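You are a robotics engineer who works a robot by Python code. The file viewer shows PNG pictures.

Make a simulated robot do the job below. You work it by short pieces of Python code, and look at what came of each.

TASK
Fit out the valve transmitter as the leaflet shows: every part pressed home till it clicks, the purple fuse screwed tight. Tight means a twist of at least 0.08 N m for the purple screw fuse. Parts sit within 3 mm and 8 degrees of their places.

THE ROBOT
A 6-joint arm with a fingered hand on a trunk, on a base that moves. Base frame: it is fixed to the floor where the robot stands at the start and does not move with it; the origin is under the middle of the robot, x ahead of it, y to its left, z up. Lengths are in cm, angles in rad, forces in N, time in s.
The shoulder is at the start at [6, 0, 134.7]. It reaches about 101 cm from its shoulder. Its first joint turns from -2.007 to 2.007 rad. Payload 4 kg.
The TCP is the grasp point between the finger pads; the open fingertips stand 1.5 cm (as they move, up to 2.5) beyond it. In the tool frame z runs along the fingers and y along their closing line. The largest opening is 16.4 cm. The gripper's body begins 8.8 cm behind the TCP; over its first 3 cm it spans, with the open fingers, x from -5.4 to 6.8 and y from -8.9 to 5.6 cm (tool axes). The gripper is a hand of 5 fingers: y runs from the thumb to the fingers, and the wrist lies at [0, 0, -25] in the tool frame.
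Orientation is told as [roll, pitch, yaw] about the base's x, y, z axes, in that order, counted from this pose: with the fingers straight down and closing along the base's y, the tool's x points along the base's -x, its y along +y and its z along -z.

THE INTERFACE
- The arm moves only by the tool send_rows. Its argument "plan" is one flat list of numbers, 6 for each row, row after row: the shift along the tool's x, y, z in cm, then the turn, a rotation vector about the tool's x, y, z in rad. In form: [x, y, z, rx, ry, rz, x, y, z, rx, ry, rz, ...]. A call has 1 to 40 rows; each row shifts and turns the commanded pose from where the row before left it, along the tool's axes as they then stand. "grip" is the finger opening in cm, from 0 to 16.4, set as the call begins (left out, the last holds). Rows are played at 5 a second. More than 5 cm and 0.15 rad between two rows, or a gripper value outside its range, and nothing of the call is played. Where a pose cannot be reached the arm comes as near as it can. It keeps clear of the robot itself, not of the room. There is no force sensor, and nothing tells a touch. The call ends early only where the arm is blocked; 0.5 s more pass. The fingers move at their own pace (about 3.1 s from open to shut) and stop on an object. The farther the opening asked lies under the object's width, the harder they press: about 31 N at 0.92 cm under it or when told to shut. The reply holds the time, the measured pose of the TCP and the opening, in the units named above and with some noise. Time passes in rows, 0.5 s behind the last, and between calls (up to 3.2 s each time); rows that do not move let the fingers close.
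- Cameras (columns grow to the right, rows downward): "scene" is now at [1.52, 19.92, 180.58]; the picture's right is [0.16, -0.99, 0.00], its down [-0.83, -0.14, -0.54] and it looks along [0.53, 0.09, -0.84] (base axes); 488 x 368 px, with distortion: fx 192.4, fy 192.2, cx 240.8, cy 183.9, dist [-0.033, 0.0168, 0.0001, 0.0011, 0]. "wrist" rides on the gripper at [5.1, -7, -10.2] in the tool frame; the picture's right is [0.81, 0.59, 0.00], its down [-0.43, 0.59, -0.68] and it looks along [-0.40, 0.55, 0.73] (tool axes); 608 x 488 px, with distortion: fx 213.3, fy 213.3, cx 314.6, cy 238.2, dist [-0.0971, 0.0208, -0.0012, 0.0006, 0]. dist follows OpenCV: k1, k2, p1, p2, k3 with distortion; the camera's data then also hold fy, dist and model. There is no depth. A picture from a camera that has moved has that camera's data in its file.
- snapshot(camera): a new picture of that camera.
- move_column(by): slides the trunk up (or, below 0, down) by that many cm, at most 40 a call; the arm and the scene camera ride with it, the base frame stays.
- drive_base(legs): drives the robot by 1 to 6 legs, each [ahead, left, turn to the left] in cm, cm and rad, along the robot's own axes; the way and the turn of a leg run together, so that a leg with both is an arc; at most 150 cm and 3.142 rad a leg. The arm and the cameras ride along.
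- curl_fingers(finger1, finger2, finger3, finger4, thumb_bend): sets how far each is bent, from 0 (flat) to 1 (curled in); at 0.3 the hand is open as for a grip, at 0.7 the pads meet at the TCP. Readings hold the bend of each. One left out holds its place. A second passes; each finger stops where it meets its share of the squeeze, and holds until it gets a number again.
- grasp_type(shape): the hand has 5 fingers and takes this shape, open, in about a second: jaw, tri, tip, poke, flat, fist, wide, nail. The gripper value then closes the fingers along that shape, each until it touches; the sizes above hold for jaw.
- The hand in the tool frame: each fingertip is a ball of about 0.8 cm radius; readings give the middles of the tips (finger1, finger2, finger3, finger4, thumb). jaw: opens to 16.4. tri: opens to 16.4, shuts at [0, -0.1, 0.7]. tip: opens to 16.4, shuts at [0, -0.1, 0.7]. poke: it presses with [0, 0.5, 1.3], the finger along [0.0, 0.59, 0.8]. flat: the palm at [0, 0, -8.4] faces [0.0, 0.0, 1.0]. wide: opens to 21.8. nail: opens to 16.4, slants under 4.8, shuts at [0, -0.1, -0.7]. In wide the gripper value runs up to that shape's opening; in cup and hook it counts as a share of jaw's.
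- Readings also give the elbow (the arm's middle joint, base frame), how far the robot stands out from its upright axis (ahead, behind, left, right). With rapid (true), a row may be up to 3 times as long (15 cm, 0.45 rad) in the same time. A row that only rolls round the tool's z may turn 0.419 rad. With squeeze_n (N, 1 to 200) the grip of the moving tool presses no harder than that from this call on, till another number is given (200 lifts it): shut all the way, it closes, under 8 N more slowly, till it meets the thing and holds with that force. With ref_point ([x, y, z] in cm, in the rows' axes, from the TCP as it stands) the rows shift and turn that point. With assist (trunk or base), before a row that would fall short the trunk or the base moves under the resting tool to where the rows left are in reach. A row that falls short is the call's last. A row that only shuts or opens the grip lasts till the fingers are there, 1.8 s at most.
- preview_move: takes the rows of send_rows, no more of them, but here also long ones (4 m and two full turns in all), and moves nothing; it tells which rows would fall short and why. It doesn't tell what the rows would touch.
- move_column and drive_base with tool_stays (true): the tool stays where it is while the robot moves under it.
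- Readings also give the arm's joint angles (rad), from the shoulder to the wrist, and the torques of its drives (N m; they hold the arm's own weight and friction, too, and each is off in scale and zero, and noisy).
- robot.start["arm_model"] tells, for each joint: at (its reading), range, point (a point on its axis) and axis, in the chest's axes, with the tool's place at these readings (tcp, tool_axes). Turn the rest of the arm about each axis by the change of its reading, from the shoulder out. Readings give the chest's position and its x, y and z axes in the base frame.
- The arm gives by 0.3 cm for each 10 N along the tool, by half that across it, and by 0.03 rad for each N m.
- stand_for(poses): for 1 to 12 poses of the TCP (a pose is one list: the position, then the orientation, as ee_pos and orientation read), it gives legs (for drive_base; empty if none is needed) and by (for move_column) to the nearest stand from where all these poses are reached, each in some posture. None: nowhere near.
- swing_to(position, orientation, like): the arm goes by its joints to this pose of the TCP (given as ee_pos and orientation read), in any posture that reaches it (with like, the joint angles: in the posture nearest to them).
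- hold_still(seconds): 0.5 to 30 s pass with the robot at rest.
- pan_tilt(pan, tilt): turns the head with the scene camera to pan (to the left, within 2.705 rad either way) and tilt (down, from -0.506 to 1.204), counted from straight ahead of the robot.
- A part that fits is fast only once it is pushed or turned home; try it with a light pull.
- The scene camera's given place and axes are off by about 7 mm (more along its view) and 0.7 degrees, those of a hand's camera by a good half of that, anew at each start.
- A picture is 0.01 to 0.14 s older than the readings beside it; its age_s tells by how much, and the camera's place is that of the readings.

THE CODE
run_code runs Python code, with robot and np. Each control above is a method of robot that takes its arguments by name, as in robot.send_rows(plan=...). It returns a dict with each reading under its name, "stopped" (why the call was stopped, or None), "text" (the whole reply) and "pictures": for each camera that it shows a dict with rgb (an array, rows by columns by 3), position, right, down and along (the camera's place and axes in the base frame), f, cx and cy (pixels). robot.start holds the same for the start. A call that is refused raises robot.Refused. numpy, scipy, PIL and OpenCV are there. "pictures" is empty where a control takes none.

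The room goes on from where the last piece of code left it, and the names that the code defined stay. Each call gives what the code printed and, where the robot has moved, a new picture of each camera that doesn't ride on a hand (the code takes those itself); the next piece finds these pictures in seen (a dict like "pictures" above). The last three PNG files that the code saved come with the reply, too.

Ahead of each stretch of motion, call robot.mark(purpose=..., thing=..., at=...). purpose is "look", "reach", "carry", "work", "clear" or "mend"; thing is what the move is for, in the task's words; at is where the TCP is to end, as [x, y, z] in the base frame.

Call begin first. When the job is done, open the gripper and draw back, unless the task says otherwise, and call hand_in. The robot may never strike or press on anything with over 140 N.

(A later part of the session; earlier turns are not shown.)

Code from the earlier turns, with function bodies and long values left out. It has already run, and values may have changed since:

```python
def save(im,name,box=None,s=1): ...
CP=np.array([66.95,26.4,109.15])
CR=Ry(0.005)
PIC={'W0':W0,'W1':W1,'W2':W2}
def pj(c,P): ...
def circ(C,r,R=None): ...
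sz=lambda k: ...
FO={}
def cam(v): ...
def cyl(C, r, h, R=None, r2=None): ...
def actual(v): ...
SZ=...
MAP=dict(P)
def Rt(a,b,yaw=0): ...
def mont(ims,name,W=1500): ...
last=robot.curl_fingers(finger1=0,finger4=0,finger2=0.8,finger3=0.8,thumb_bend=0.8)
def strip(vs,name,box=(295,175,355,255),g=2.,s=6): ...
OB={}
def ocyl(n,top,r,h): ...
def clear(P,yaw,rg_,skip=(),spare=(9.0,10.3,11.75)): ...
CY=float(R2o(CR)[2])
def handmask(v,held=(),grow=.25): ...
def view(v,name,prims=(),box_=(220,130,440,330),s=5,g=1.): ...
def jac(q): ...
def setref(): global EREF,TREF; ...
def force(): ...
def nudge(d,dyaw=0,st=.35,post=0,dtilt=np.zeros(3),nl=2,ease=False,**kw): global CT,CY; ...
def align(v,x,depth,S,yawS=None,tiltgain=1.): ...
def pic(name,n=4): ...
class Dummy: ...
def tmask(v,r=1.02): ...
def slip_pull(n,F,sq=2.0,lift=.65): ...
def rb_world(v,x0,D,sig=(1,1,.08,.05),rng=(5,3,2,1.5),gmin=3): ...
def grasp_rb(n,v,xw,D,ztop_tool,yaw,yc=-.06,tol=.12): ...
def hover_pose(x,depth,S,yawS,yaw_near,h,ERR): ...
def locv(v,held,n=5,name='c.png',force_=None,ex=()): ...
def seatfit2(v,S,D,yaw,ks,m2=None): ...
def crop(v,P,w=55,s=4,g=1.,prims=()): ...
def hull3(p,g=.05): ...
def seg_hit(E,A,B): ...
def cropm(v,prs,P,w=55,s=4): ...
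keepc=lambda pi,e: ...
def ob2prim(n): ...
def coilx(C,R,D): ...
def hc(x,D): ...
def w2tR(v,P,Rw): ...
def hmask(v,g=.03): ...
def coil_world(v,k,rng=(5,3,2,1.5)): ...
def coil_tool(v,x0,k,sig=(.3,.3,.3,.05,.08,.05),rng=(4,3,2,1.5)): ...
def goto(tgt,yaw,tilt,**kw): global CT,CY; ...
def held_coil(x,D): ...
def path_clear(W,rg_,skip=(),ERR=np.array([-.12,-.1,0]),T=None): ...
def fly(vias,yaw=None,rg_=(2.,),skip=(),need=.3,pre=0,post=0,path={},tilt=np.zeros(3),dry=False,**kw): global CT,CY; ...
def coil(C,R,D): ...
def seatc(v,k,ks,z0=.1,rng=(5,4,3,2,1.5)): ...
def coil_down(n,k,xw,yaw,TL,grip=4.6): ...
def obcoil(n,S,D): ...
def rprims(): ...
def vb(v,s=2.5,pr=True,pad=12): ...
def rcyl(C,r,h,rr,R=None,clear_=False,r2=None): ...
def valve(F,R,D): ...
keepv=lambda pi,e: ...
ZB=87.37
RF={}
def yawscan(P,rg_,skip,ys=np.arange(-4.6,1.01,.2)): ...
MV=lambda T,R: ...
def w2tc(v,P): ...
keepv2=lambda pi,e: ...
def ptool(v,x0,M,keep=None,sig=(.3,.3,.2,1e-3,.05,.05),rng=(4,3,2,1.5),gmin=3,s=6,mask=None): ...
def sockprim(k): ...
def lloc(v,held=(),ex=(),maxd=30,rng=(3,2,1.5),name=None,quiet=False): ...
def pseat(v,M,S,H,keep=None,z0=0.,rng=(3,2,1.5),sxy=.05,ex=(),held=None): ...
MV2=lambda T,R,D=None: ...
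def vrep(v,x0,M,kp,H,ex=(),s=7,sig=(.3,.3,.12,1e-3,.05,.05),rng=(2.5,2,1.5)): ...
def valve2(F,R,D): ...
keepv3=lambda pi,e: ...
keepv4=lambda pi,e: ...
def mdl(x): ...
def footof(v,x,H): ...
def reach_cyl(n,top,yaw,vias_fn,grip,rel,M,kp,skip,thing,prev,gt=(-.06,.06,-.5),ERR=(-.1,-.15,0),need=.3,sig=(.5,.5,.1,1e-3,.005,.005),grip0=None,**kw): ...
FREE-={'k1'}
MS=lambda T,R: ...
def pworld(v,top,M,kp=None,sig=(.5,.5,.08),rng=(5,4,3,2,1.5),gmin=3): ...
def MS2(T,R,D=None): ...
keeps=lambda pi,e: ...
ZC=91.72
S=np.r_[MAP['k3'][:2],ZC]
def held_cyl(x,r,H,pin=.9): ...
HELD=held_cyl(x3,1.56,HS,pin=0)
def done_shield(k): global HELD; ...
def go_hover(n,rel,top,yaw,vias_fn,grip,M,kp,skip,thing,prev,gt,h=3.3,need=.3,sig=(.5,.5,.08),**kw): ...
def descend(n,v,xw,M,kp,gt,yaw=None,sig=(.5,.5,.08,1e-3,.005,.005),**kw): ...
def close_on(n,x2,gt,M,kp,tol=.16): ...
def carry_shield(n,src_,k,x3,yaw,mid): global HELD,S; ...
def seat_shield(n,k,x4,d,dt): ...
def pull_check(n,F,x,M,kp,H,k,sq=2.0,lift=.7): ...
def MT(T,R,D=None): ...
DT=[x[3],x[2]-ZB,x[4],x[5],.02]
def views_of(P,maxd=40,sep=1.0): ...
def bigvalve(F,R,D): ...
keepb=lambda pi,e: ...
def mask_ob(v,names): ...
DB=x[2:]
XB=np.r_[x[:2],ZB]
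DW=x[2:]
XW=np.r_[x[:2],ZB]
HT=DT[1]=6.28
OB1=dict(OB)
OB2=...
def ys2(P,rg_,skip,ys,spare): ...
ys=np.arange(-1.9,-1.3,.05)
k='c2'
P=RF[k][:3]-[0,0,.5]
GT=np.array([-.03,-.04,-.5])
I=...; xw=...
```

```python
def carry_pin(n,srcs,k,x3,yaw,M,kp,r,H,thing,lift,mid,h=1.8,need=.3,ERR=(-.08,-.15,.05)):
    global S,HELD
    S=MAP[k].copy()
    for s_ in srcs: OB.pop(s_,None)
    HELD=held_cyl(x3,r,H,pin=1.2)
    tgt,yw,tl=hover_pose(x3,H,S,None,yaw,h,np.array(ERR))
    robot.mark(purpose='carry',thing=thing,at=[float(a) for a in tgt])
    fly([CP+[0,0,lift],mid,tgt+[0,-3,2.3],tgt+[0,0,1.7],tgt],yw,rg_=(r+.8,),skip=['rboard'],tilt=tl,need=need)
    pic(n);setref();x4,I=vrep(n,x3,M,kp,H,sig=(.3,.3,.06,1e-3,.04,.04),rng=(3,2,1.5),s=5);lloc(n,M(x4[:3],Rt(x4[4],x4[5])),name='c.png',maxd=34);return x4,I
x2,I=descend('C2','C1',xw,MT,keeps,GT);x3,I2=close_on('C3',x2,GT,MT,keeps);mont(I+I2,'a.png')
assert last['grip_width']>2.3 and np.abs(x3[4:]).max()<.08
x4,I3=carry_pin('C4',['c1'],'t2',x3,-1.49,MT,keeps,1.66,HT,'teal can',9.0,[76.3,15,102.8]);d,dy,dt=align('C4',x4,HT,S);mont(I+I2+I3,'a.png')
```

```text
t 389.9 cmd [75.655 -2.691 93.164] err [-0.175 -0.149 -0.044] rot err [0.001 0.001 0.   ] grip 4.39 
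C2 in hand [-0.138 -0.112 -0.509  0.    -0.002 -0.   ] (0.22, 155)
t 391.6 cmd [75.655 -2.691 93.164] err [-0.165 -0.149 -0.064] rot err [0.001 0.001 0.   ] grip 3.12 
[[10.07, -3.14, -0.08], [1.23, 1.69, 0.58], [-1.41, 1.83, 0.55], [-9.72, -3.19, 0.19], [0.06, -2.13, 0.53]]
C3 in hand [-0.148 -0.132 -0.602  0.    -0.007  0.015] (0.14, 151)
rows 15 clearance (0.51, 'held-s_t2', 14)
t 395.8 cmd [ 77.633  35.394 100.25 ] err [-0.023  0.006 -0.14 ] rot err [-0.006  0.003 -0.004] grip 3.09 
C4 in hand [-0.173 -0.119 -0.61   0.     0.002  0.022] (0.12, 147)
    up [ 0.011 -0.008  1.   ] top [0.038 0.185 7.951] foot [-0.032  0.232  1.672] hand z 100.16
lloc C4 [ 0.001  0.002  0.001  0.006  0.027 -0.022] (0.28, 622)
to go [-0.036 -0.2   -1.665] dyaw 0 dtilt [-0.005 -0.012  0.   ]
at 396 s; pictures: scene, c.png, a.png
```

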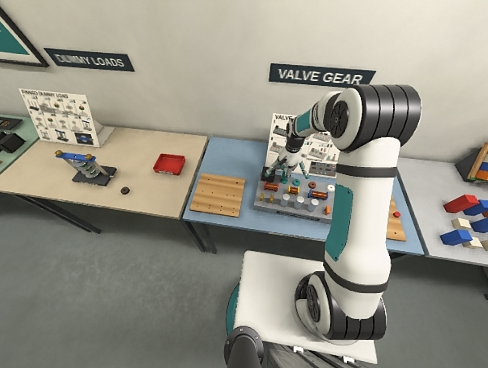

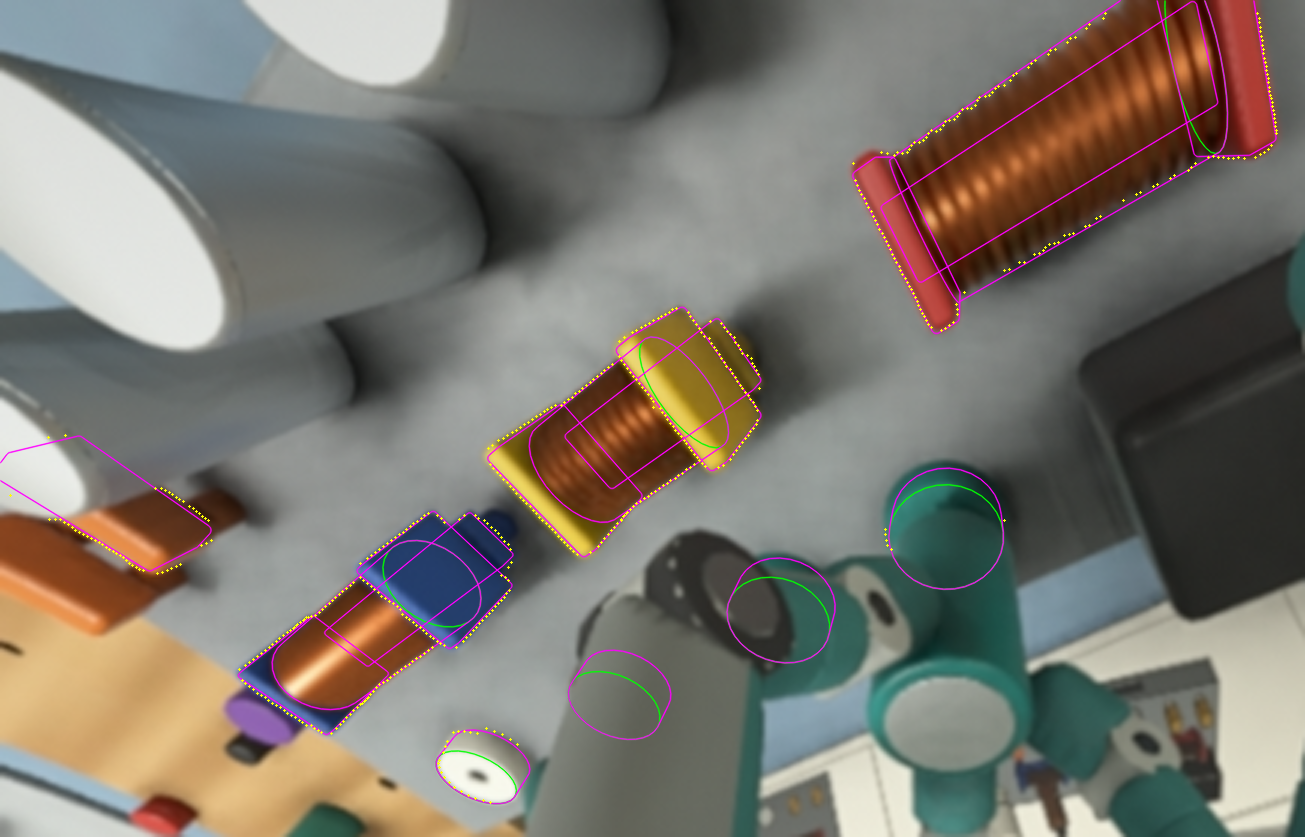

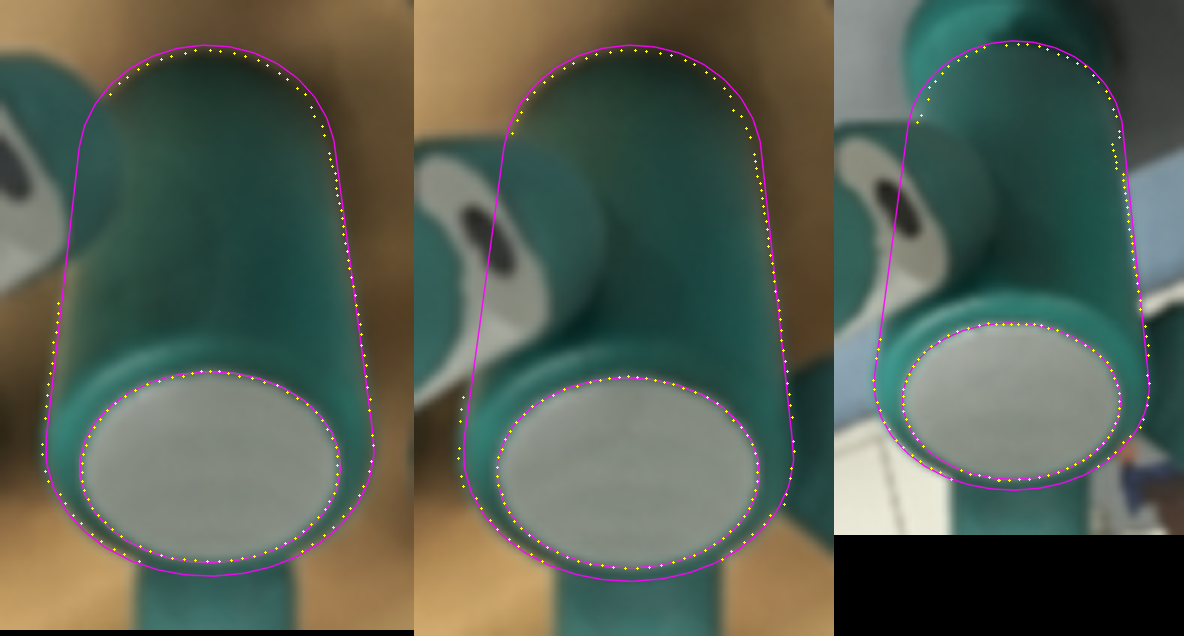

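```python
robot.mark(purpose='work',thing='teal can',at=[float(a) for a in CP+d])
nudge(d+[-.02,.05,.4],0,dtilt=dt,ease=True,nl=1);F=force();pic('C5');x5,I=vrep('C5',x4,MT,keeps,HT,['t2'],sig=(.3,.3,.08,1e-3,.04,.04),s=5);mont(I,'a.png');strip(['C4','C5'],'b.png',(285,145,355,270),2,6);print(clear(actual('C5')[0],CR,(2.45,),spare=(9.3,10.3)))
```

```text
t 397.3 cmd [77.577 35.244 98.986] err [-0.187  0.046  0.234] rot err [0.003 0.007 0.005] grip 3.15 
  force on hand [-1.8  0.2  4.4] lag [-0.164  0.04   0.375] tq [-0.45, -18.1, 0.01, -7.0, -0.06, -0.41, 0.33]
C5 in hand [-0.186 -0.071 -0.647  0.     0.028  0.032] (0.12, 143)
    up [ 0.027 -0.017  1.   ] top [-0.033 -0.003  6.983] foot [-0.2    0.101  0.706] hand z 99.16
(0.88, 'trafo')
at 397 s; pictures: scene, a.png, b.png
```

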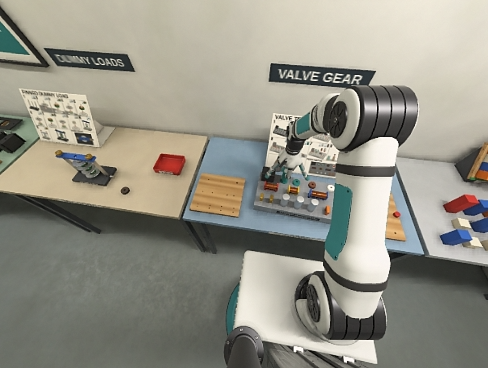

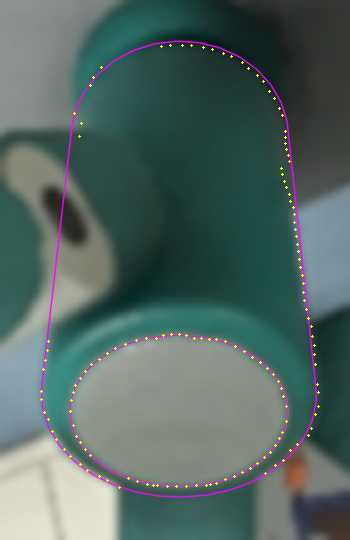

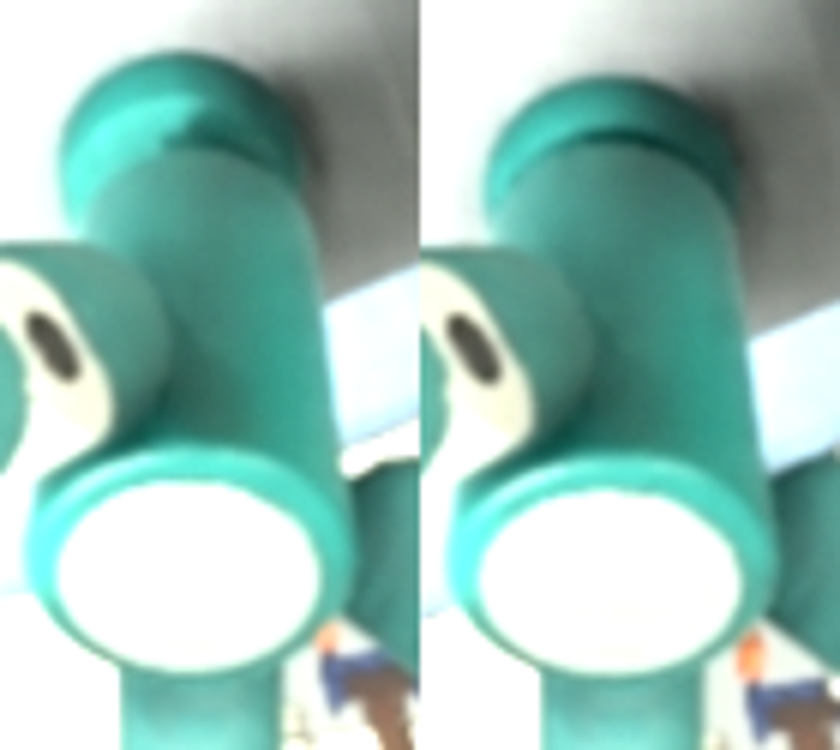

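```python
print(SZ);Is=[];NM={}
for k,vs_ in[('t2',['Y4','Y13','S5','T4','W13','C4']),('t1',['R6','T4','U4','X3','Y13']),('brown',['Y4','V3','S5','B8','X3']),('white',['T4','C4','W13','B8','U4'])]:
    ms=[]
    for v in vs_:
        m=hmask(v)
        if v=='C4': m=m*handmask(v,MT(x4[:3],Rt(x4[4],x4[5])),grow=0)
        ms.append(m)
    md=lambda x:[cyl(x[:3],x[3],x[2]-ZC),cyl(x[:3],x[4],.001)+(0,1)]
    x,e,I=efit3(md,np.r_[MAP[k],sz(k)[0],sz(k)[1]],[.3,.3,.2,.05,.1],[cam(v) for v in vs_],masks=ms,rng=(3,2,1.5),keep=keeps,vs=.03,vr=.001,s=5,gmin=5);print(k,x,x[:3]-MAP[k],e);Is+=I;NM[k]=x
mont(Is,'a.png')
```

```text
{'pur': (1.07, 0.49, 1.4), 'o': (0.6, 0.265, 1.0), 'w': (0.6, 0.24, 1.0), 'b': (0.6, 0.275, 1.15), 'y': (0.6, 0.285, 1.15), 'r': (0.6, 0.275, 1.15), 'k': (1.08, 0.48, 1.2), 't': (1.67, 0.57, 1.2), 'brown': (1.69, 0.41, 1.25), 'white': (1.69, 0.41, 1.25)}
t2 [77.15  35.111 93.105  1.629  0.51 ] [-0.286  0.015  0.279] (0.23, 488)
t1 [76.959 28.943 92.982  1.66   0.48 ] [-0.159  0.034  0.161] (0.24, 289)
brown [76.611 21.186 92.96   1.672  0.336] [-0.105  0.077  0.026] (0.22, 284)
white [76.274 12.128 92.839  1.687  0.329] [ 0.042 -0.012 -0.104] (0.21, 278)
at 397 s; pictures: a.png
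```

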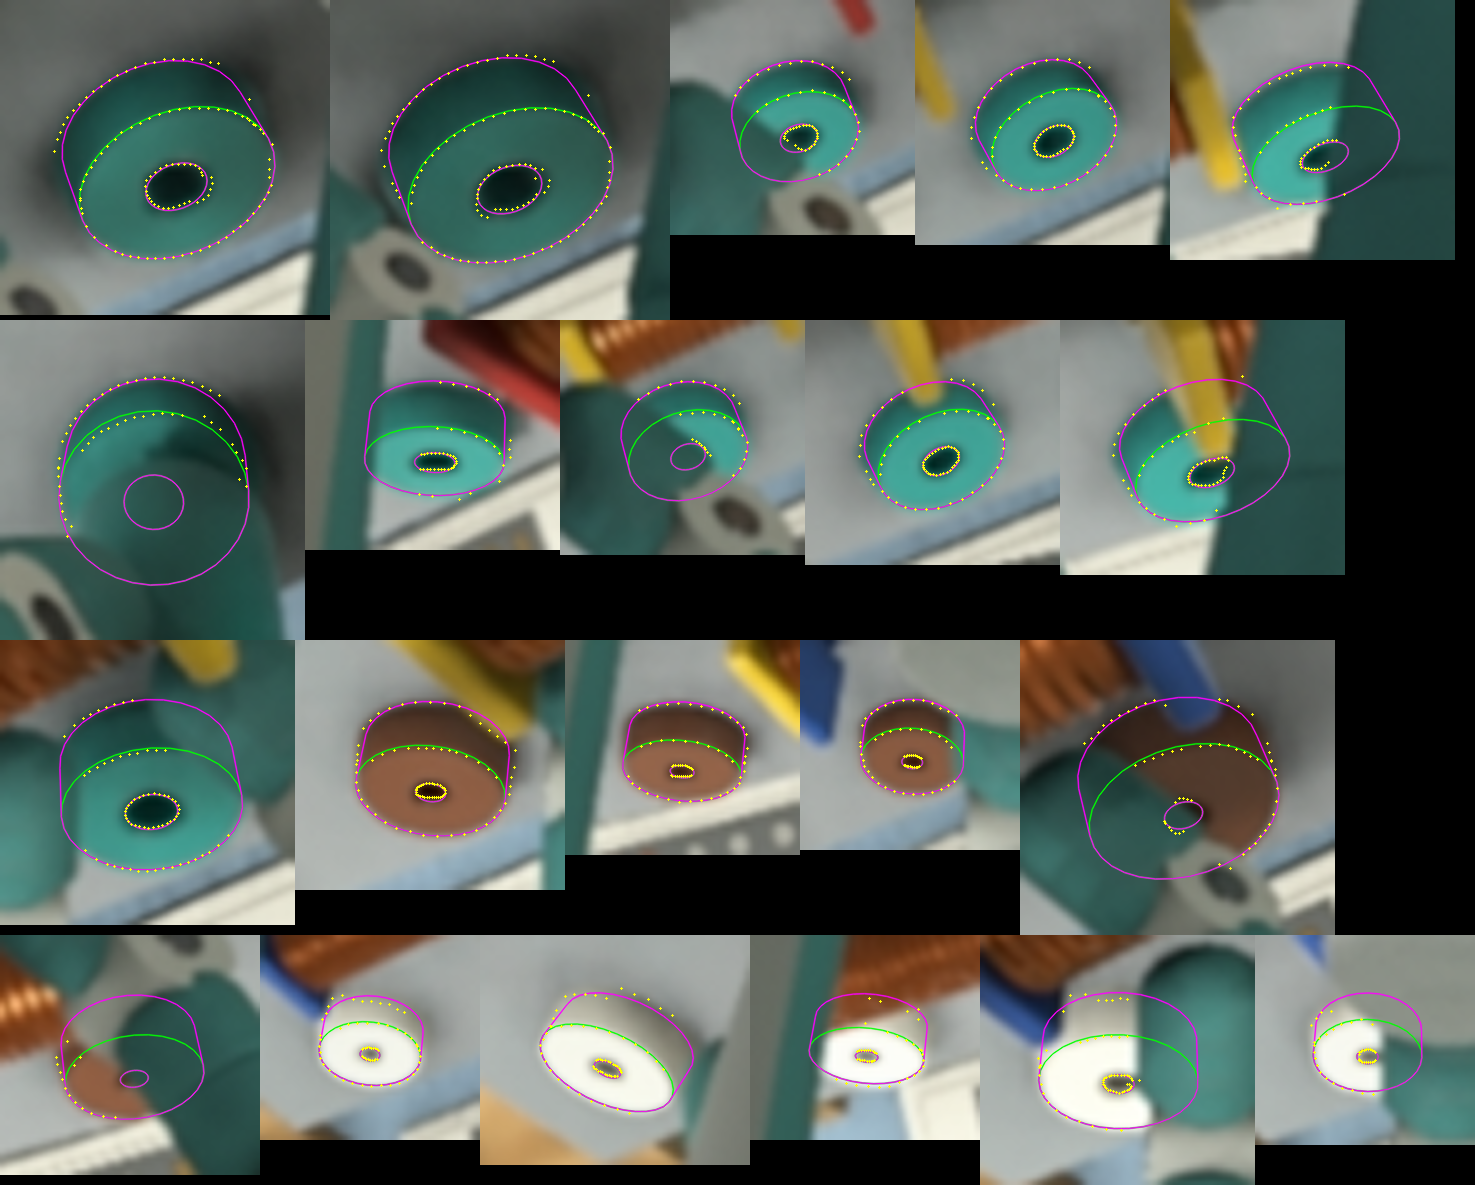

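```python
Is=[]
for k,vs_ in[('t2',['Y4','Y13','S5','T4','W13','C4','L1','L2']),('t1',['R6','T4','U4','X3','Y13','L1']),('brown',['Y4','V3','S5','B8','X3']),('white',['T4','C4','W13','B8','U4'])]:
    vs_=vs_+[v for v in FO[k] if v not in vs_ and v[0] in 'FOLP' and np.linalg.norm(cam(v)['position']-MAP[k])<24][::4]
    ms=[]
    for v in vs_:
        m=hmask(v)
        if v=='C4': m=m*handmask(v,MT(x4[:3],Rt(x4[4],x4[5])),grow=0)
        ms.append(m)
    md=lambda x:[cyl(x[:3],x[3],x[2]-ZC,r2=x[5]),cyl(x[:3],x[4],.001)+(0,1)]
    x,e,I=efit3(md,np.r_[MAP[k],sz(k)[0],sz(k)[1],sz(k)[0]+.1],[.3,.3,.2,.05,.1,.2],[cam(v) for v in vs_],masks=ms,rng=(3,2,1.5),keep=keeps,vs=.04,vr=.002,s=4,gmin=5);print(k,vs_,x,x[:3]-MAP[k],e);Is+=I;NM[k]=x
mont(Is,'a.png')
```

```text
t2 ['Y4', 'Y13', 'S5', 'T4', 'W13', 'C4', 'L1', 'L2', 'F6'] [77.401 35.091 92.842  1.654  0.523  1.868] [-0.036 -0.004  0.017] (0.14, 735)
t1 ['R6', 'T4', 'U4', 'X3', 'Y13', 'L1', 'F6'] [77.134 28.901 92.821  1.657  0.497  1.882] [ 0.016 -0.008 -0.   ] (0.14, 506)
brown ['Y4', 'V3', 'S5', 'B8', 'X3', 'F18'] [76.723 21.123 92.871  1.657  0.395  1.846] [ 0.006  0.014 -0.063] (0.15, 441)
white ['T4', 'C4', 'W13', 'B8', 'U4', 'F12'] [76.277 12.126 92.854  1.672  0.338  1.885] [ 0.045 -0.013 -0.089] (0.18, 484)
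at 397 s; pictures: a.png
```

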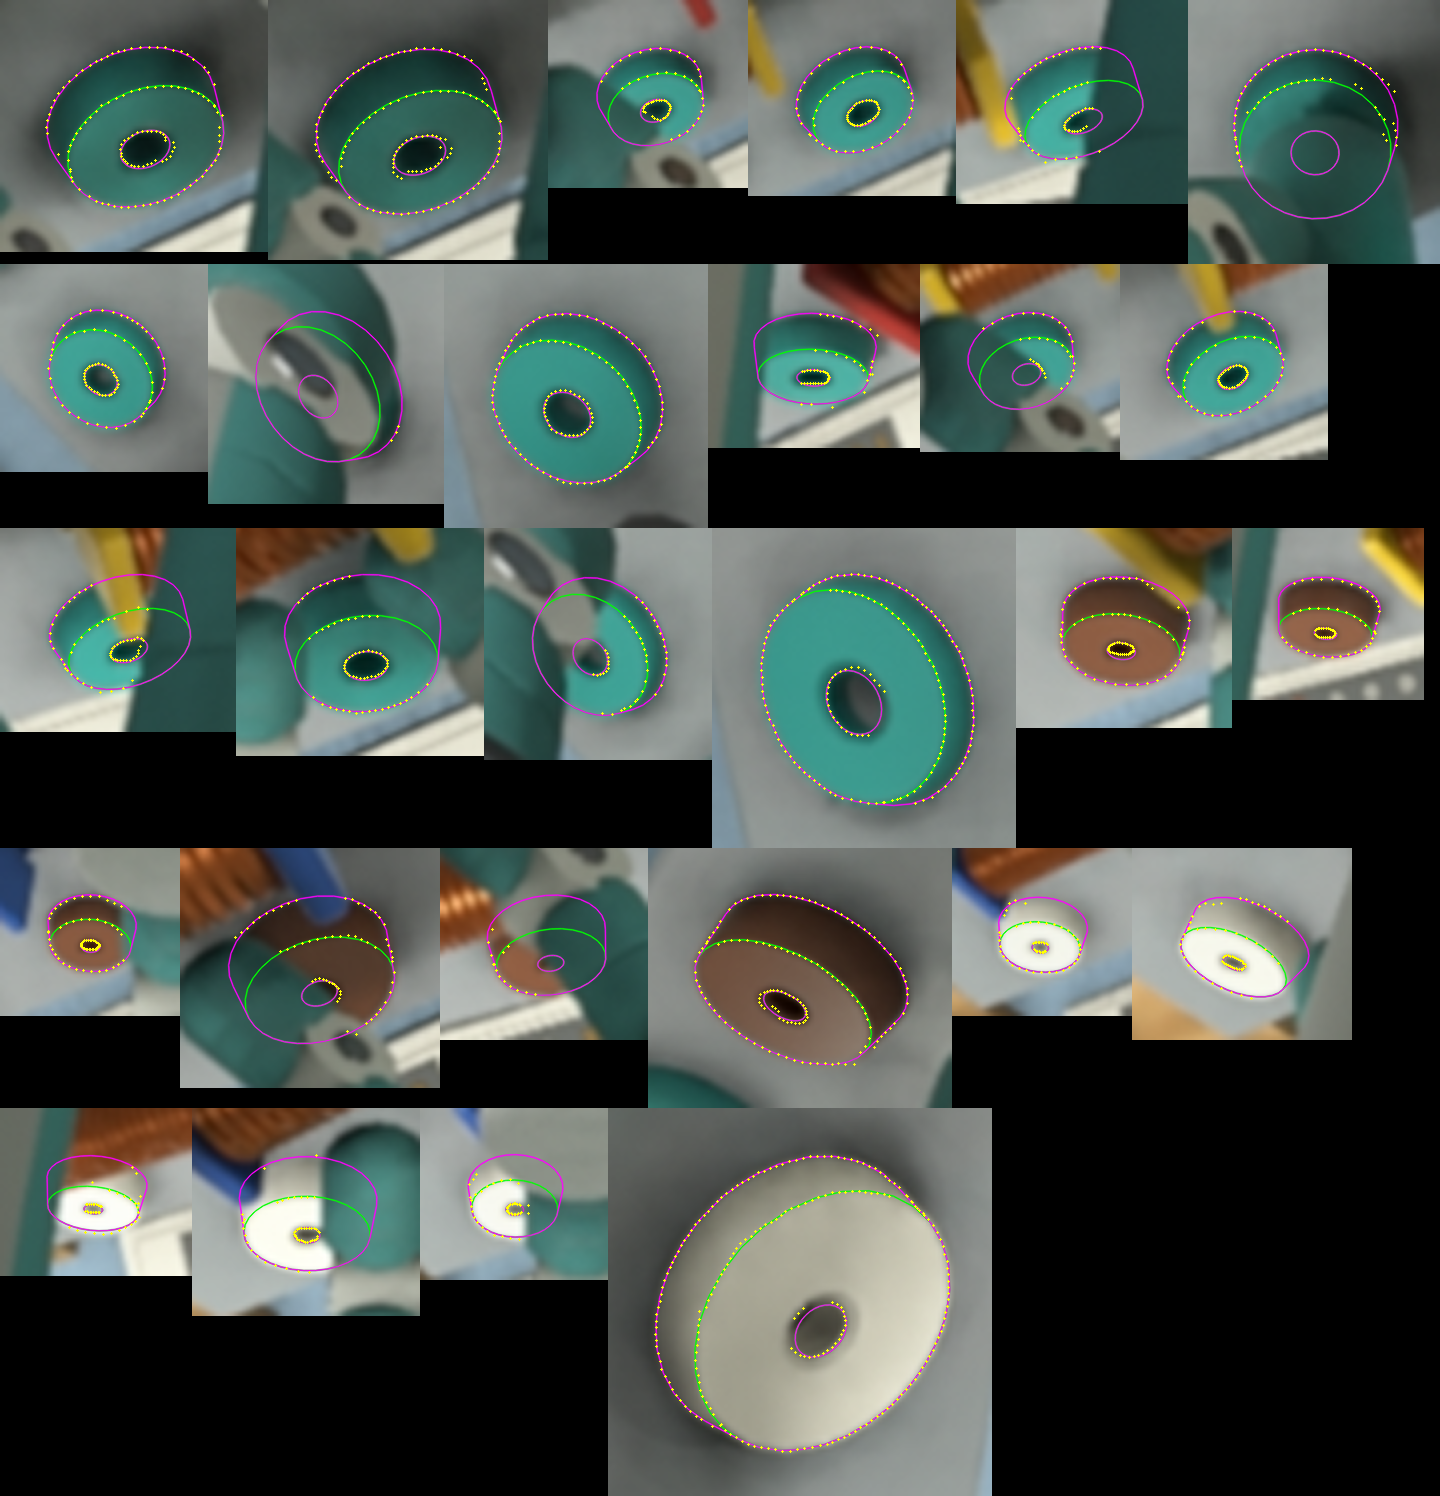

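```python
for k in NM: MAP[k]=NM[k][:3]*.7+MAP[k]*.3
def sockprim(k):
    return ('sil',)+(cyl(MAP[k],1.047,1.1,r2=1.25) if k[0]=='k' else cyl(MAP[k],1.66,MAP[k][2]-ZC,r2=1.87))[1:]
S=MAP['t2'].copy()
xq,I=ptool('C2',x2,MT,keeps,sig=(.3,.3,.08,1e-3,.04,.04),s=5,mask=tmask('C2',1.1));p,R=actual('C2');print('true up in tool -> fitted up in world',R@Rt(xq[4],xq[5])[:,2])
def MT3(T,R,D=None):
    r,H,rr,rt,dz,rb,rrb=DT3 if D is None else D;T=np.array(T)
    return [rcyl(T-R[:,2]*H/2,(r+rb)/2,H/2,rrb,R,r2=rb)+(1,),rcyl(T,r,H/2,rr,R,r2=(r+rb)/2)+(1,),cyl(T+R[:,2]*dz,rt,.001,R)+(0,1)]
keept=lambda pi,e: (pi==0 and not e[0]==e[2]=='t') or (pi==1 and not e[0]==e[2]=='b') or (pi==2 and e[0]==e[2]=='t')
vs_=['C1','C2','T1','S2','F24','O5'];ms=[hmask(v) for v in vs_]
x,e,I2=efit3(lambda x:MT3([x[0],x[1],x[2]],np.eye(3),[x[3],x[2]-ZB,x[4],x[5],x[6],x[7],x[8]]),[75.53,-2.9,93.65,1.65,.24,1.29,.02,1.65,.2],[.3,.3,.1,.05,.1,.1,.05,.05,.15],[cam(v) for v in vs_],masks=ms,rng=(3,2,1.5),keep=keept,vs=.08,s=4,occl=False);print(x,e)
DT3=[x[3],x[2]-ZB,x[4],x[5],x[6],x[7],x[8]];HT=DT3[1];mont(I+I2,'a.png')
for v,x0_ in(('C2',x2),('C3',x3),('C4',x4),('C5',x5)): xq,I=vrep(v,x0_,MT3,keept,HT,['t2'] if v=='C5' else [],sig=(.3,.3,.08,1e-3,.04,.04),s=5) if v>'C3' else ptool(v,x0_,MT3,keept,sig=(.3,.3,.08,1e-3,.04,.04),s=5)
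```

```text
C2 in hand [-0.154 -0.091 -0.479  0.    -0.003  0.002] (0.17, 155)
true up in tool -> fitted up in world [-0.002 -0.004  1.   ]
[75.476 -2.93  93.622  1.654  0.234  1.282  0.009  1.629  0.063] (0.15, 908)
C2 in hand [-0.143 -0.108 -0.507  0.    -0.008  0.001] (0.2, 155)
C3 in hand [-0.125 -0.166 -0.653  0.    -0.013  0.013] (0.17, 149)
C4 in hand [-0.161 -0.133 -0.636  0.    -0.004  0.021] (0.14, 145)
    up [ 0.003 -0.007  1.   ] top [0.042 0.197 7.979] foot [0.025 0.243 1.727] hand z 100.18
C5 in hand [-0.174 -0.085 -0.672  0.     0.02   0.03 ] (0.17, 134)
    up [ 0.019 -0.016  1.   ] top [-0.023  0.01   6.996] foot [-0.14   0.109  0.745] hand z 99.16
at 397 s; pictures: a.png
```

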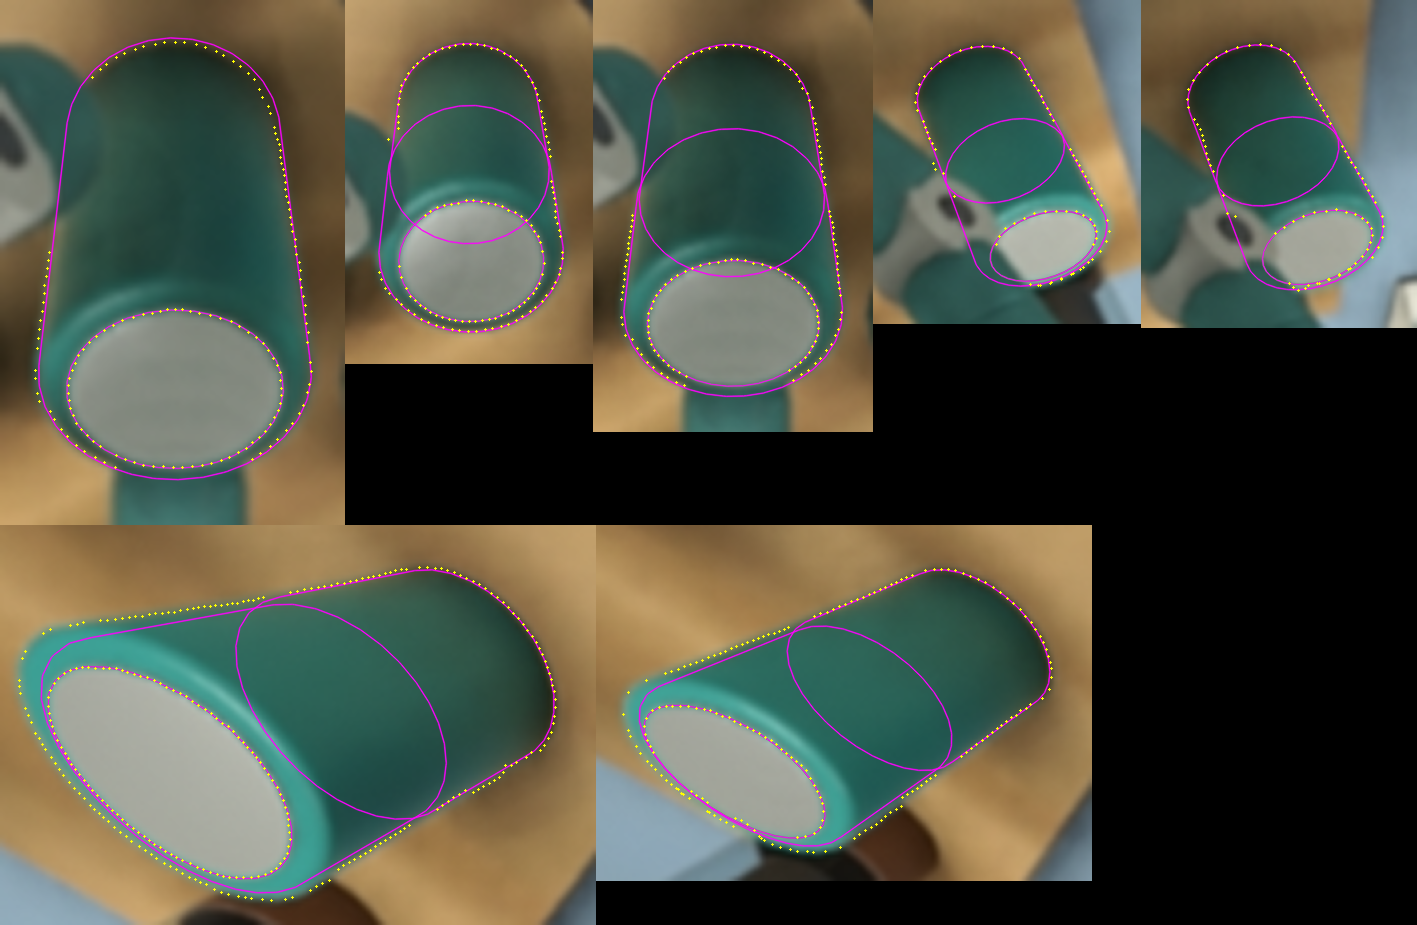

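```python
c=cam('C5');x5=xq;p,R=actual('C5');Rp=R@Rt(x5[4],x5[5]);Tw=p+R@x5[:3]
I=view('C5',None,[cyl(S,1.657,S[2]-ZC,r2=1.87),cyl(Tw-Rp[:,2]*HT,1.62,.001,Rp)],(290,150,345,200),18,g=2.2)
I2=view('C5',None,[],(290,150,345,200),18,g=2.2);mont([I,I2],'a.png',2000)
g=PIC['C5']['rgb'][154:176,315:320].astype(float).mean(1);print(np.c_[np.arange(154,176),g.round()])
for P in(S+[0,0,ZC-S[2]],S): 
    uv=pj(c,circ(P,1.87 if P[2]<92 else 1.657));print(uv[uv[:,1].argmin()])
uv=pj(c,circ(Tw-Rp[:,2]*HT,1.62,Rp));print(uv[uv[:,1].argmin()])
```

```text
[[154. 104. 108. 106.]
 [155. 100. 105. 103.]
 [156.  91.  99.  96.]
 [157.  65.  81.  78.]
 [158.  38.  62.  59.]
 [159.  26.  59.  55.]
 [160.  26.  64.  59.]
 [161.  27.  68.  63.]
 [162.  28.  72.  65.]
 [163.  30.  75.  68.]
 [164.  31.  76.  69.]
 [165.  29.  70.  64.]
 [166.  18.  54.  50.]
 [167.   8.  40.  35.]
 [168.  15.  42.  38.]
 [169.  28.  55.  50.]
 [170.  35.  62.  57.]
 [171.  36.  63.  57.]
 [172.  36.  63.  58.]
 [173.  35.  63.  57.]
 [174.  35.  63.  57.]
 [175.  35.  64.  58.]]
[317.813 157.347]
[317.699 165.579]
[316.126 168.252]
at 397 s; pictures: a.png
```

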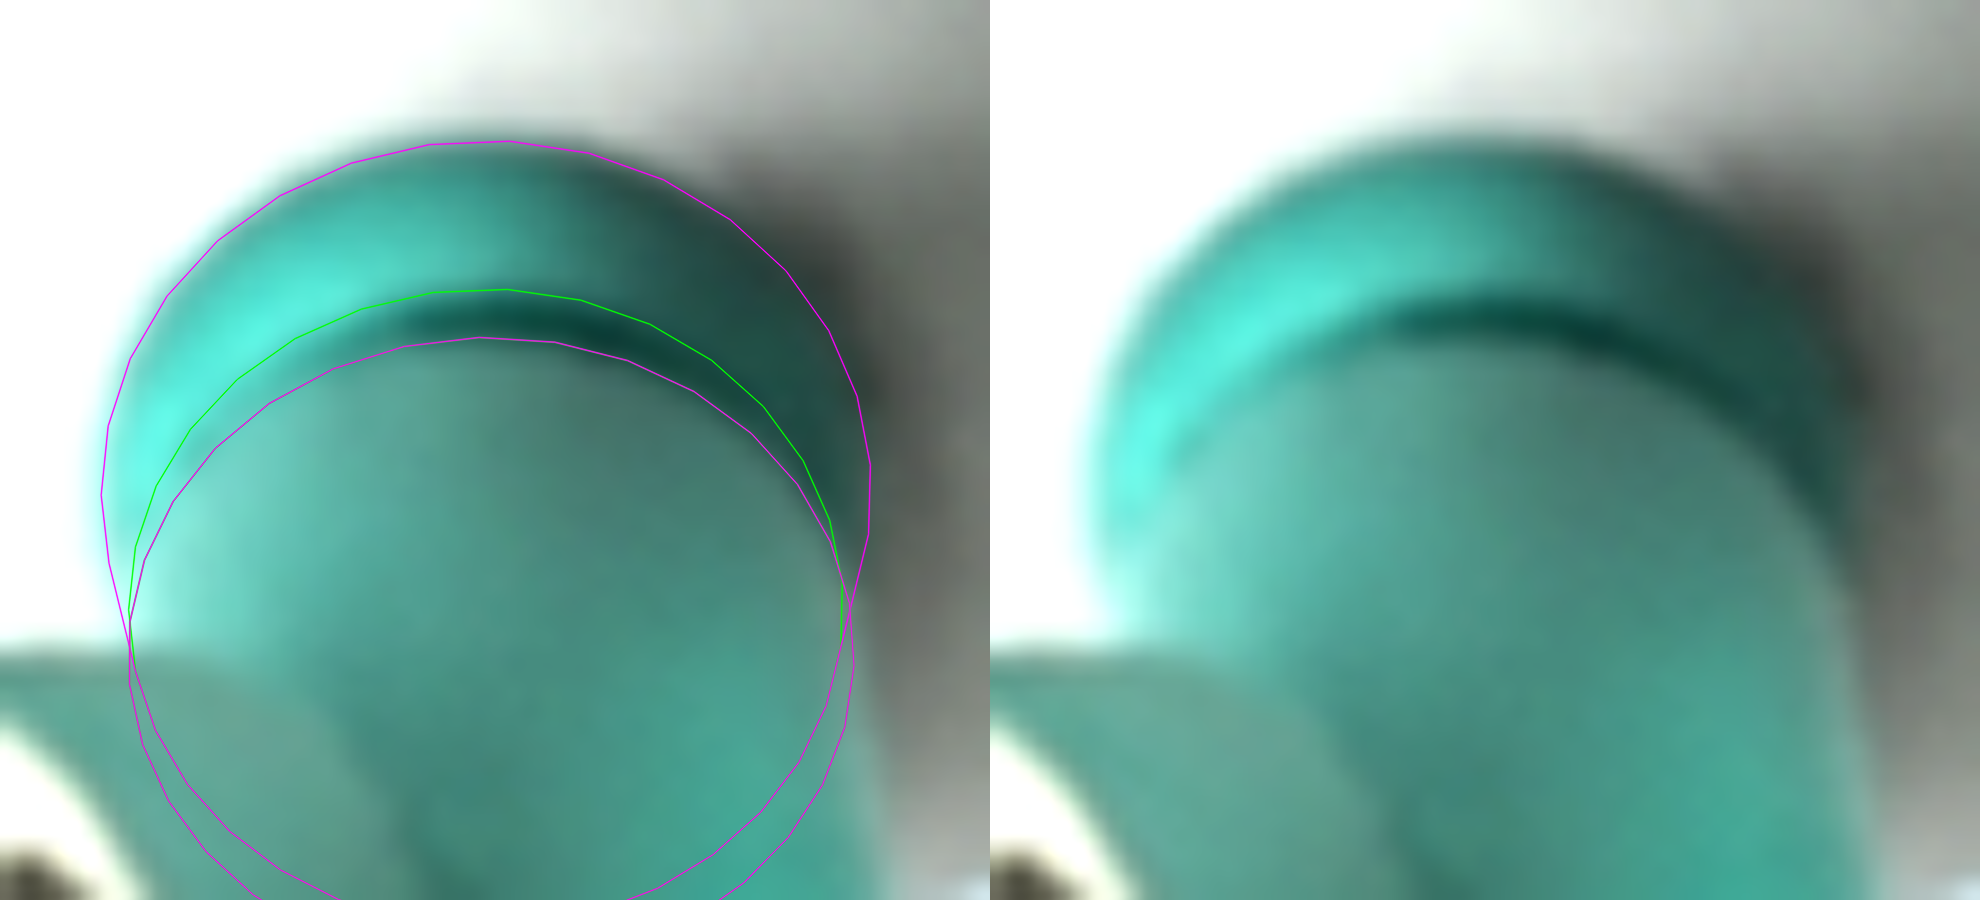

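```python
nudge([-.09,.07,-.7],st=.24,post=1,nl=1);F=force();pic('C6');x6,I=vrep('C6',x5,MT3,keept,HT,['t2'],sig=(.3,.3,.1,1e-3,.04,.04),s=5);mont(I,'a.png');strip(['C5','C6'],'b.png',(285,145,355,270),2,6)
```

```text
t 398.3 cmd [77.487 35.314 98.286] err [-0.047 -0.084  0.354] rot err [0.003 0.004 0.005] grip 3.15 
  force on hand [-0.9 -0.2  9. ] lag [-0.024 -0.09   0.495] tq [-0.2, -16.54, -0.03, -4.47, 0.09, -0.27, 0.19]
C6 in hand [-0.19  -0.084 -0.691  0.     0.015  0.024] (0.13, 143)
    up [ 0.011 -0.01   1.   ] top [-0.062  0.048  6.469] foot [-0.134  0.113  0.217] hand z 98.61
at 398 s; pictures: scene, a.png, b.png
```

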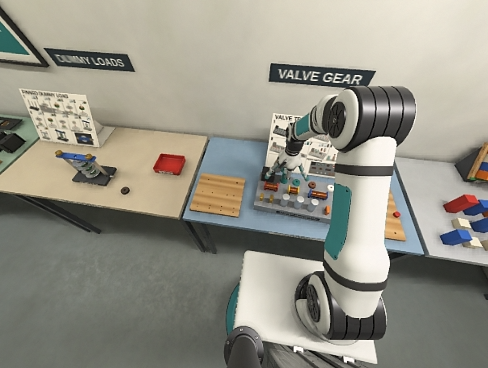

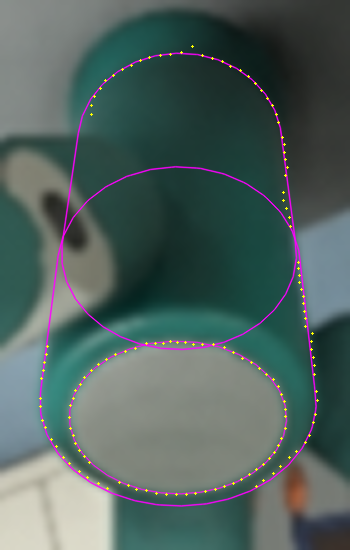

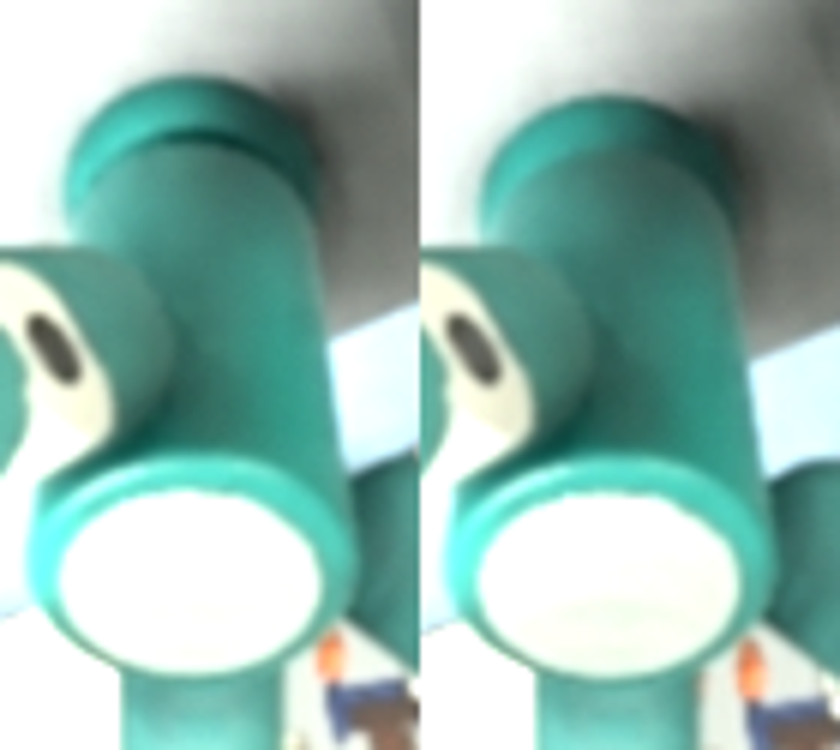

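```python
nudge([-.04,.04,-.7],st=.24,post=1);F=force();pic('C7');x7,I=vrep('C7',x6,MT3,keept,HT,['t2'],sig=(.3,.3,.15,1e-3,.04,.04),s=5)
if F[2]>19: I+=pull_check('C8',F,x7,MT3,keept,HT,'t2',sq=2.2);strip(['C6','C7','C8a','C8b'],'b.png',(285,145,355,270),2,5)
mont(I,'a.png')
```

```text
t 399.1 cmd [77.447 35.354 97.586] err [ 0.003 -0.014  0.934] rot err [ 0.002 -0.001  0.004] grip 3.13 
  force on hand [-5.2 -0.2 24.4] lag [ 0.026 -0.02   1.075] tq [0.15, -9.47, 0.11, -2.21, 0.02, -1.3, 0.31]
C7 in hand [-0.209 -0.12  -0.756  0.     0.006  0.022] (0.13, 146)
    up [-0.002 -0.008  1.   ] top [-0.143  0.073  6.42 ] foot [-0.133  0.12   0.168] hand z 98.5
t 400.6 cmd [77.447 35.354 98.36 ] err [ 0.023 -0.044  0.13 ] rot err [-0.001 -0.001  0.003] grip 2.99 
  force on hand [-0.4  0.3  4.4] lag [ 0.046 -0.05   0.27 ] tq [-0.28, -18.8, -0.18, -5.62, -0.02, -0.13, 0.16]
t 401.9 cmd [77.447 35.354 99.06 ] err [-0.047 -0.004 -0.04 ] rot err [-0.     0.001  0.003] grip 2.94 
  force on hand [ 0.4 -0.2 -1.9] lag [-0.024 -0.01   0.1  ] tq [-0.93, -21.45, -0.22, -7.38, 0.03, 0.08, 0.24]
[[10.51, -3.36, -0.43], [1.26, 1.83, 0.7], [-1.49, 2.02, 0.72], [-10.46, -3.37, -0.44], [0.04, -2.37, 0.74]]
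C8a in hand [-0.188 -0.156 -0.796  0.     0.004  0.025] (0.13, 146)
    up [-0.002 -0.008  1.   ] top [-0.162  0.065  6.427] foot [-0.148  0.118  0.175] hand z 98.47
C8b in hand [-0.179 -0.144 -0.319 -0.     0.001  0.021] (0.13, 140)
    up [-0.004 -0.007  1.   ] top [-0.183  0.069  6.437] foot [-0.156  0.11   0.185] hand z 98.95
at 402 s; pictures: scene, b.png, a.png
```

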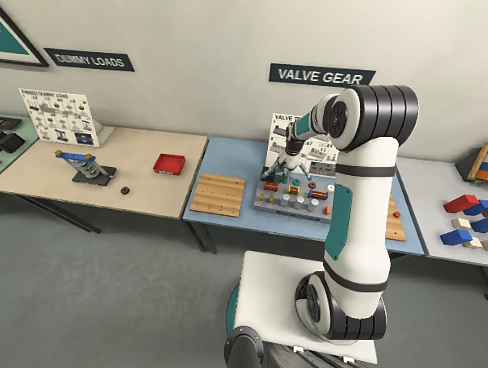

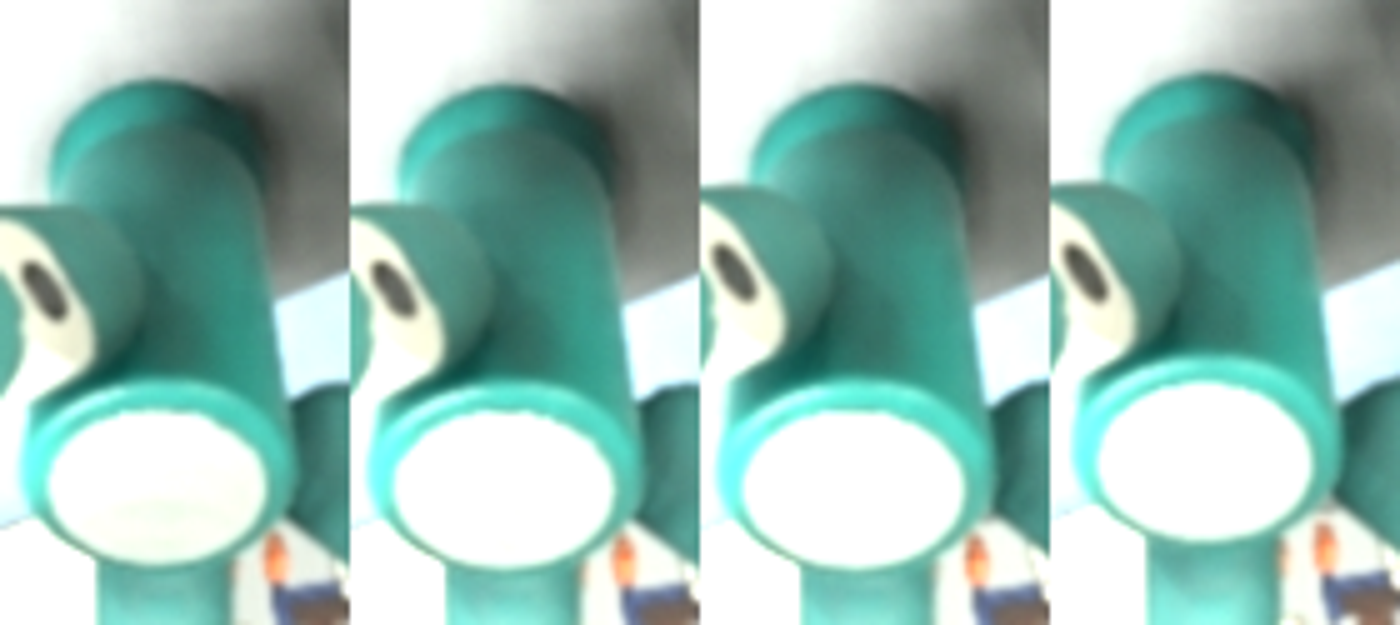

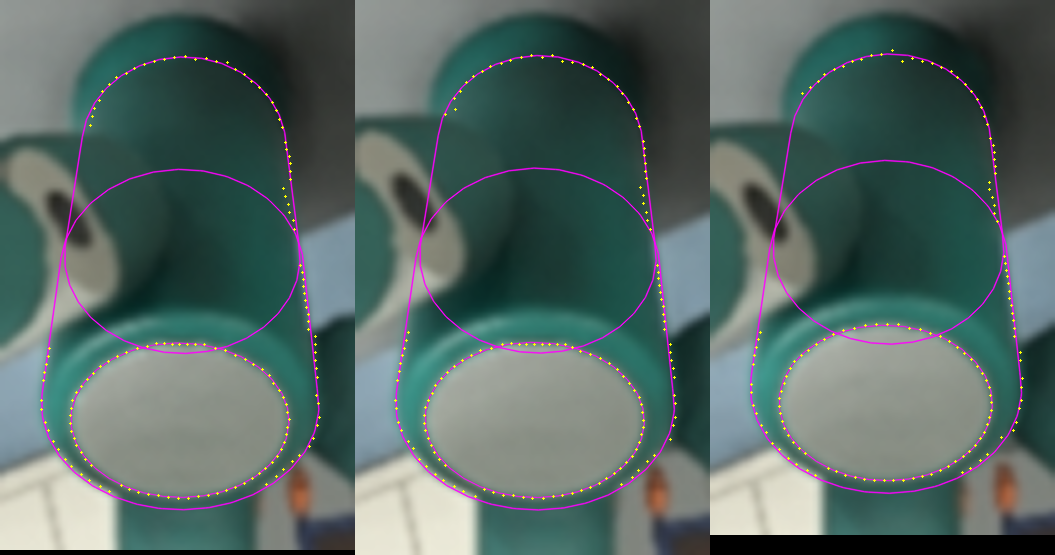

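```python
HELD=None;FREE-={'t2'};ocyl('p_t2',MAP['t2']+[0,0,HT+.05],1.67,HT+1.1);RF['c2'][2]=ZB+HT
GT=np.array([-.14,-.13,-.55])
xw,I=go_hover('D1','C9',RF['c2'][:3],-1.8,lambda Ph:[CP+[0,0,4],[75.5,10,102.3],Ph+[-.3,2,3.3],Ph],4.5,MT3,keept,['p_t2'],'teal can','teal can',GT)
mont(I,'a.png');save(PIC['D1']['rgb'],'b.png',None,2);print(clear(xw-[0,0,.55],CY,(2.45,3.05),skip=['c2','rboard'],spare=(10.2,11.75)))
```

```text
t 403.3 cmd [77.447 35.354 99.06 ] err [-0.047  0.006 -0.   ] rot err [-0.001  0.     0.002] grip 4.6 
rows 15 clearance (1.3, 'trafo', 0)
t 407.4 cmd [75.733 -9.762 96.372] err [-0.173  0.132 -0.022] rot err [-0.002  0.007  0.002] grip 4.57 
D1 world [75.467 -9.822 93.61 ] moved [-0.028  0.197 -0.012] (0.17, 128)
(1.45, 'wv')
at 407 s; pictures: scene, a.png, b.png
```

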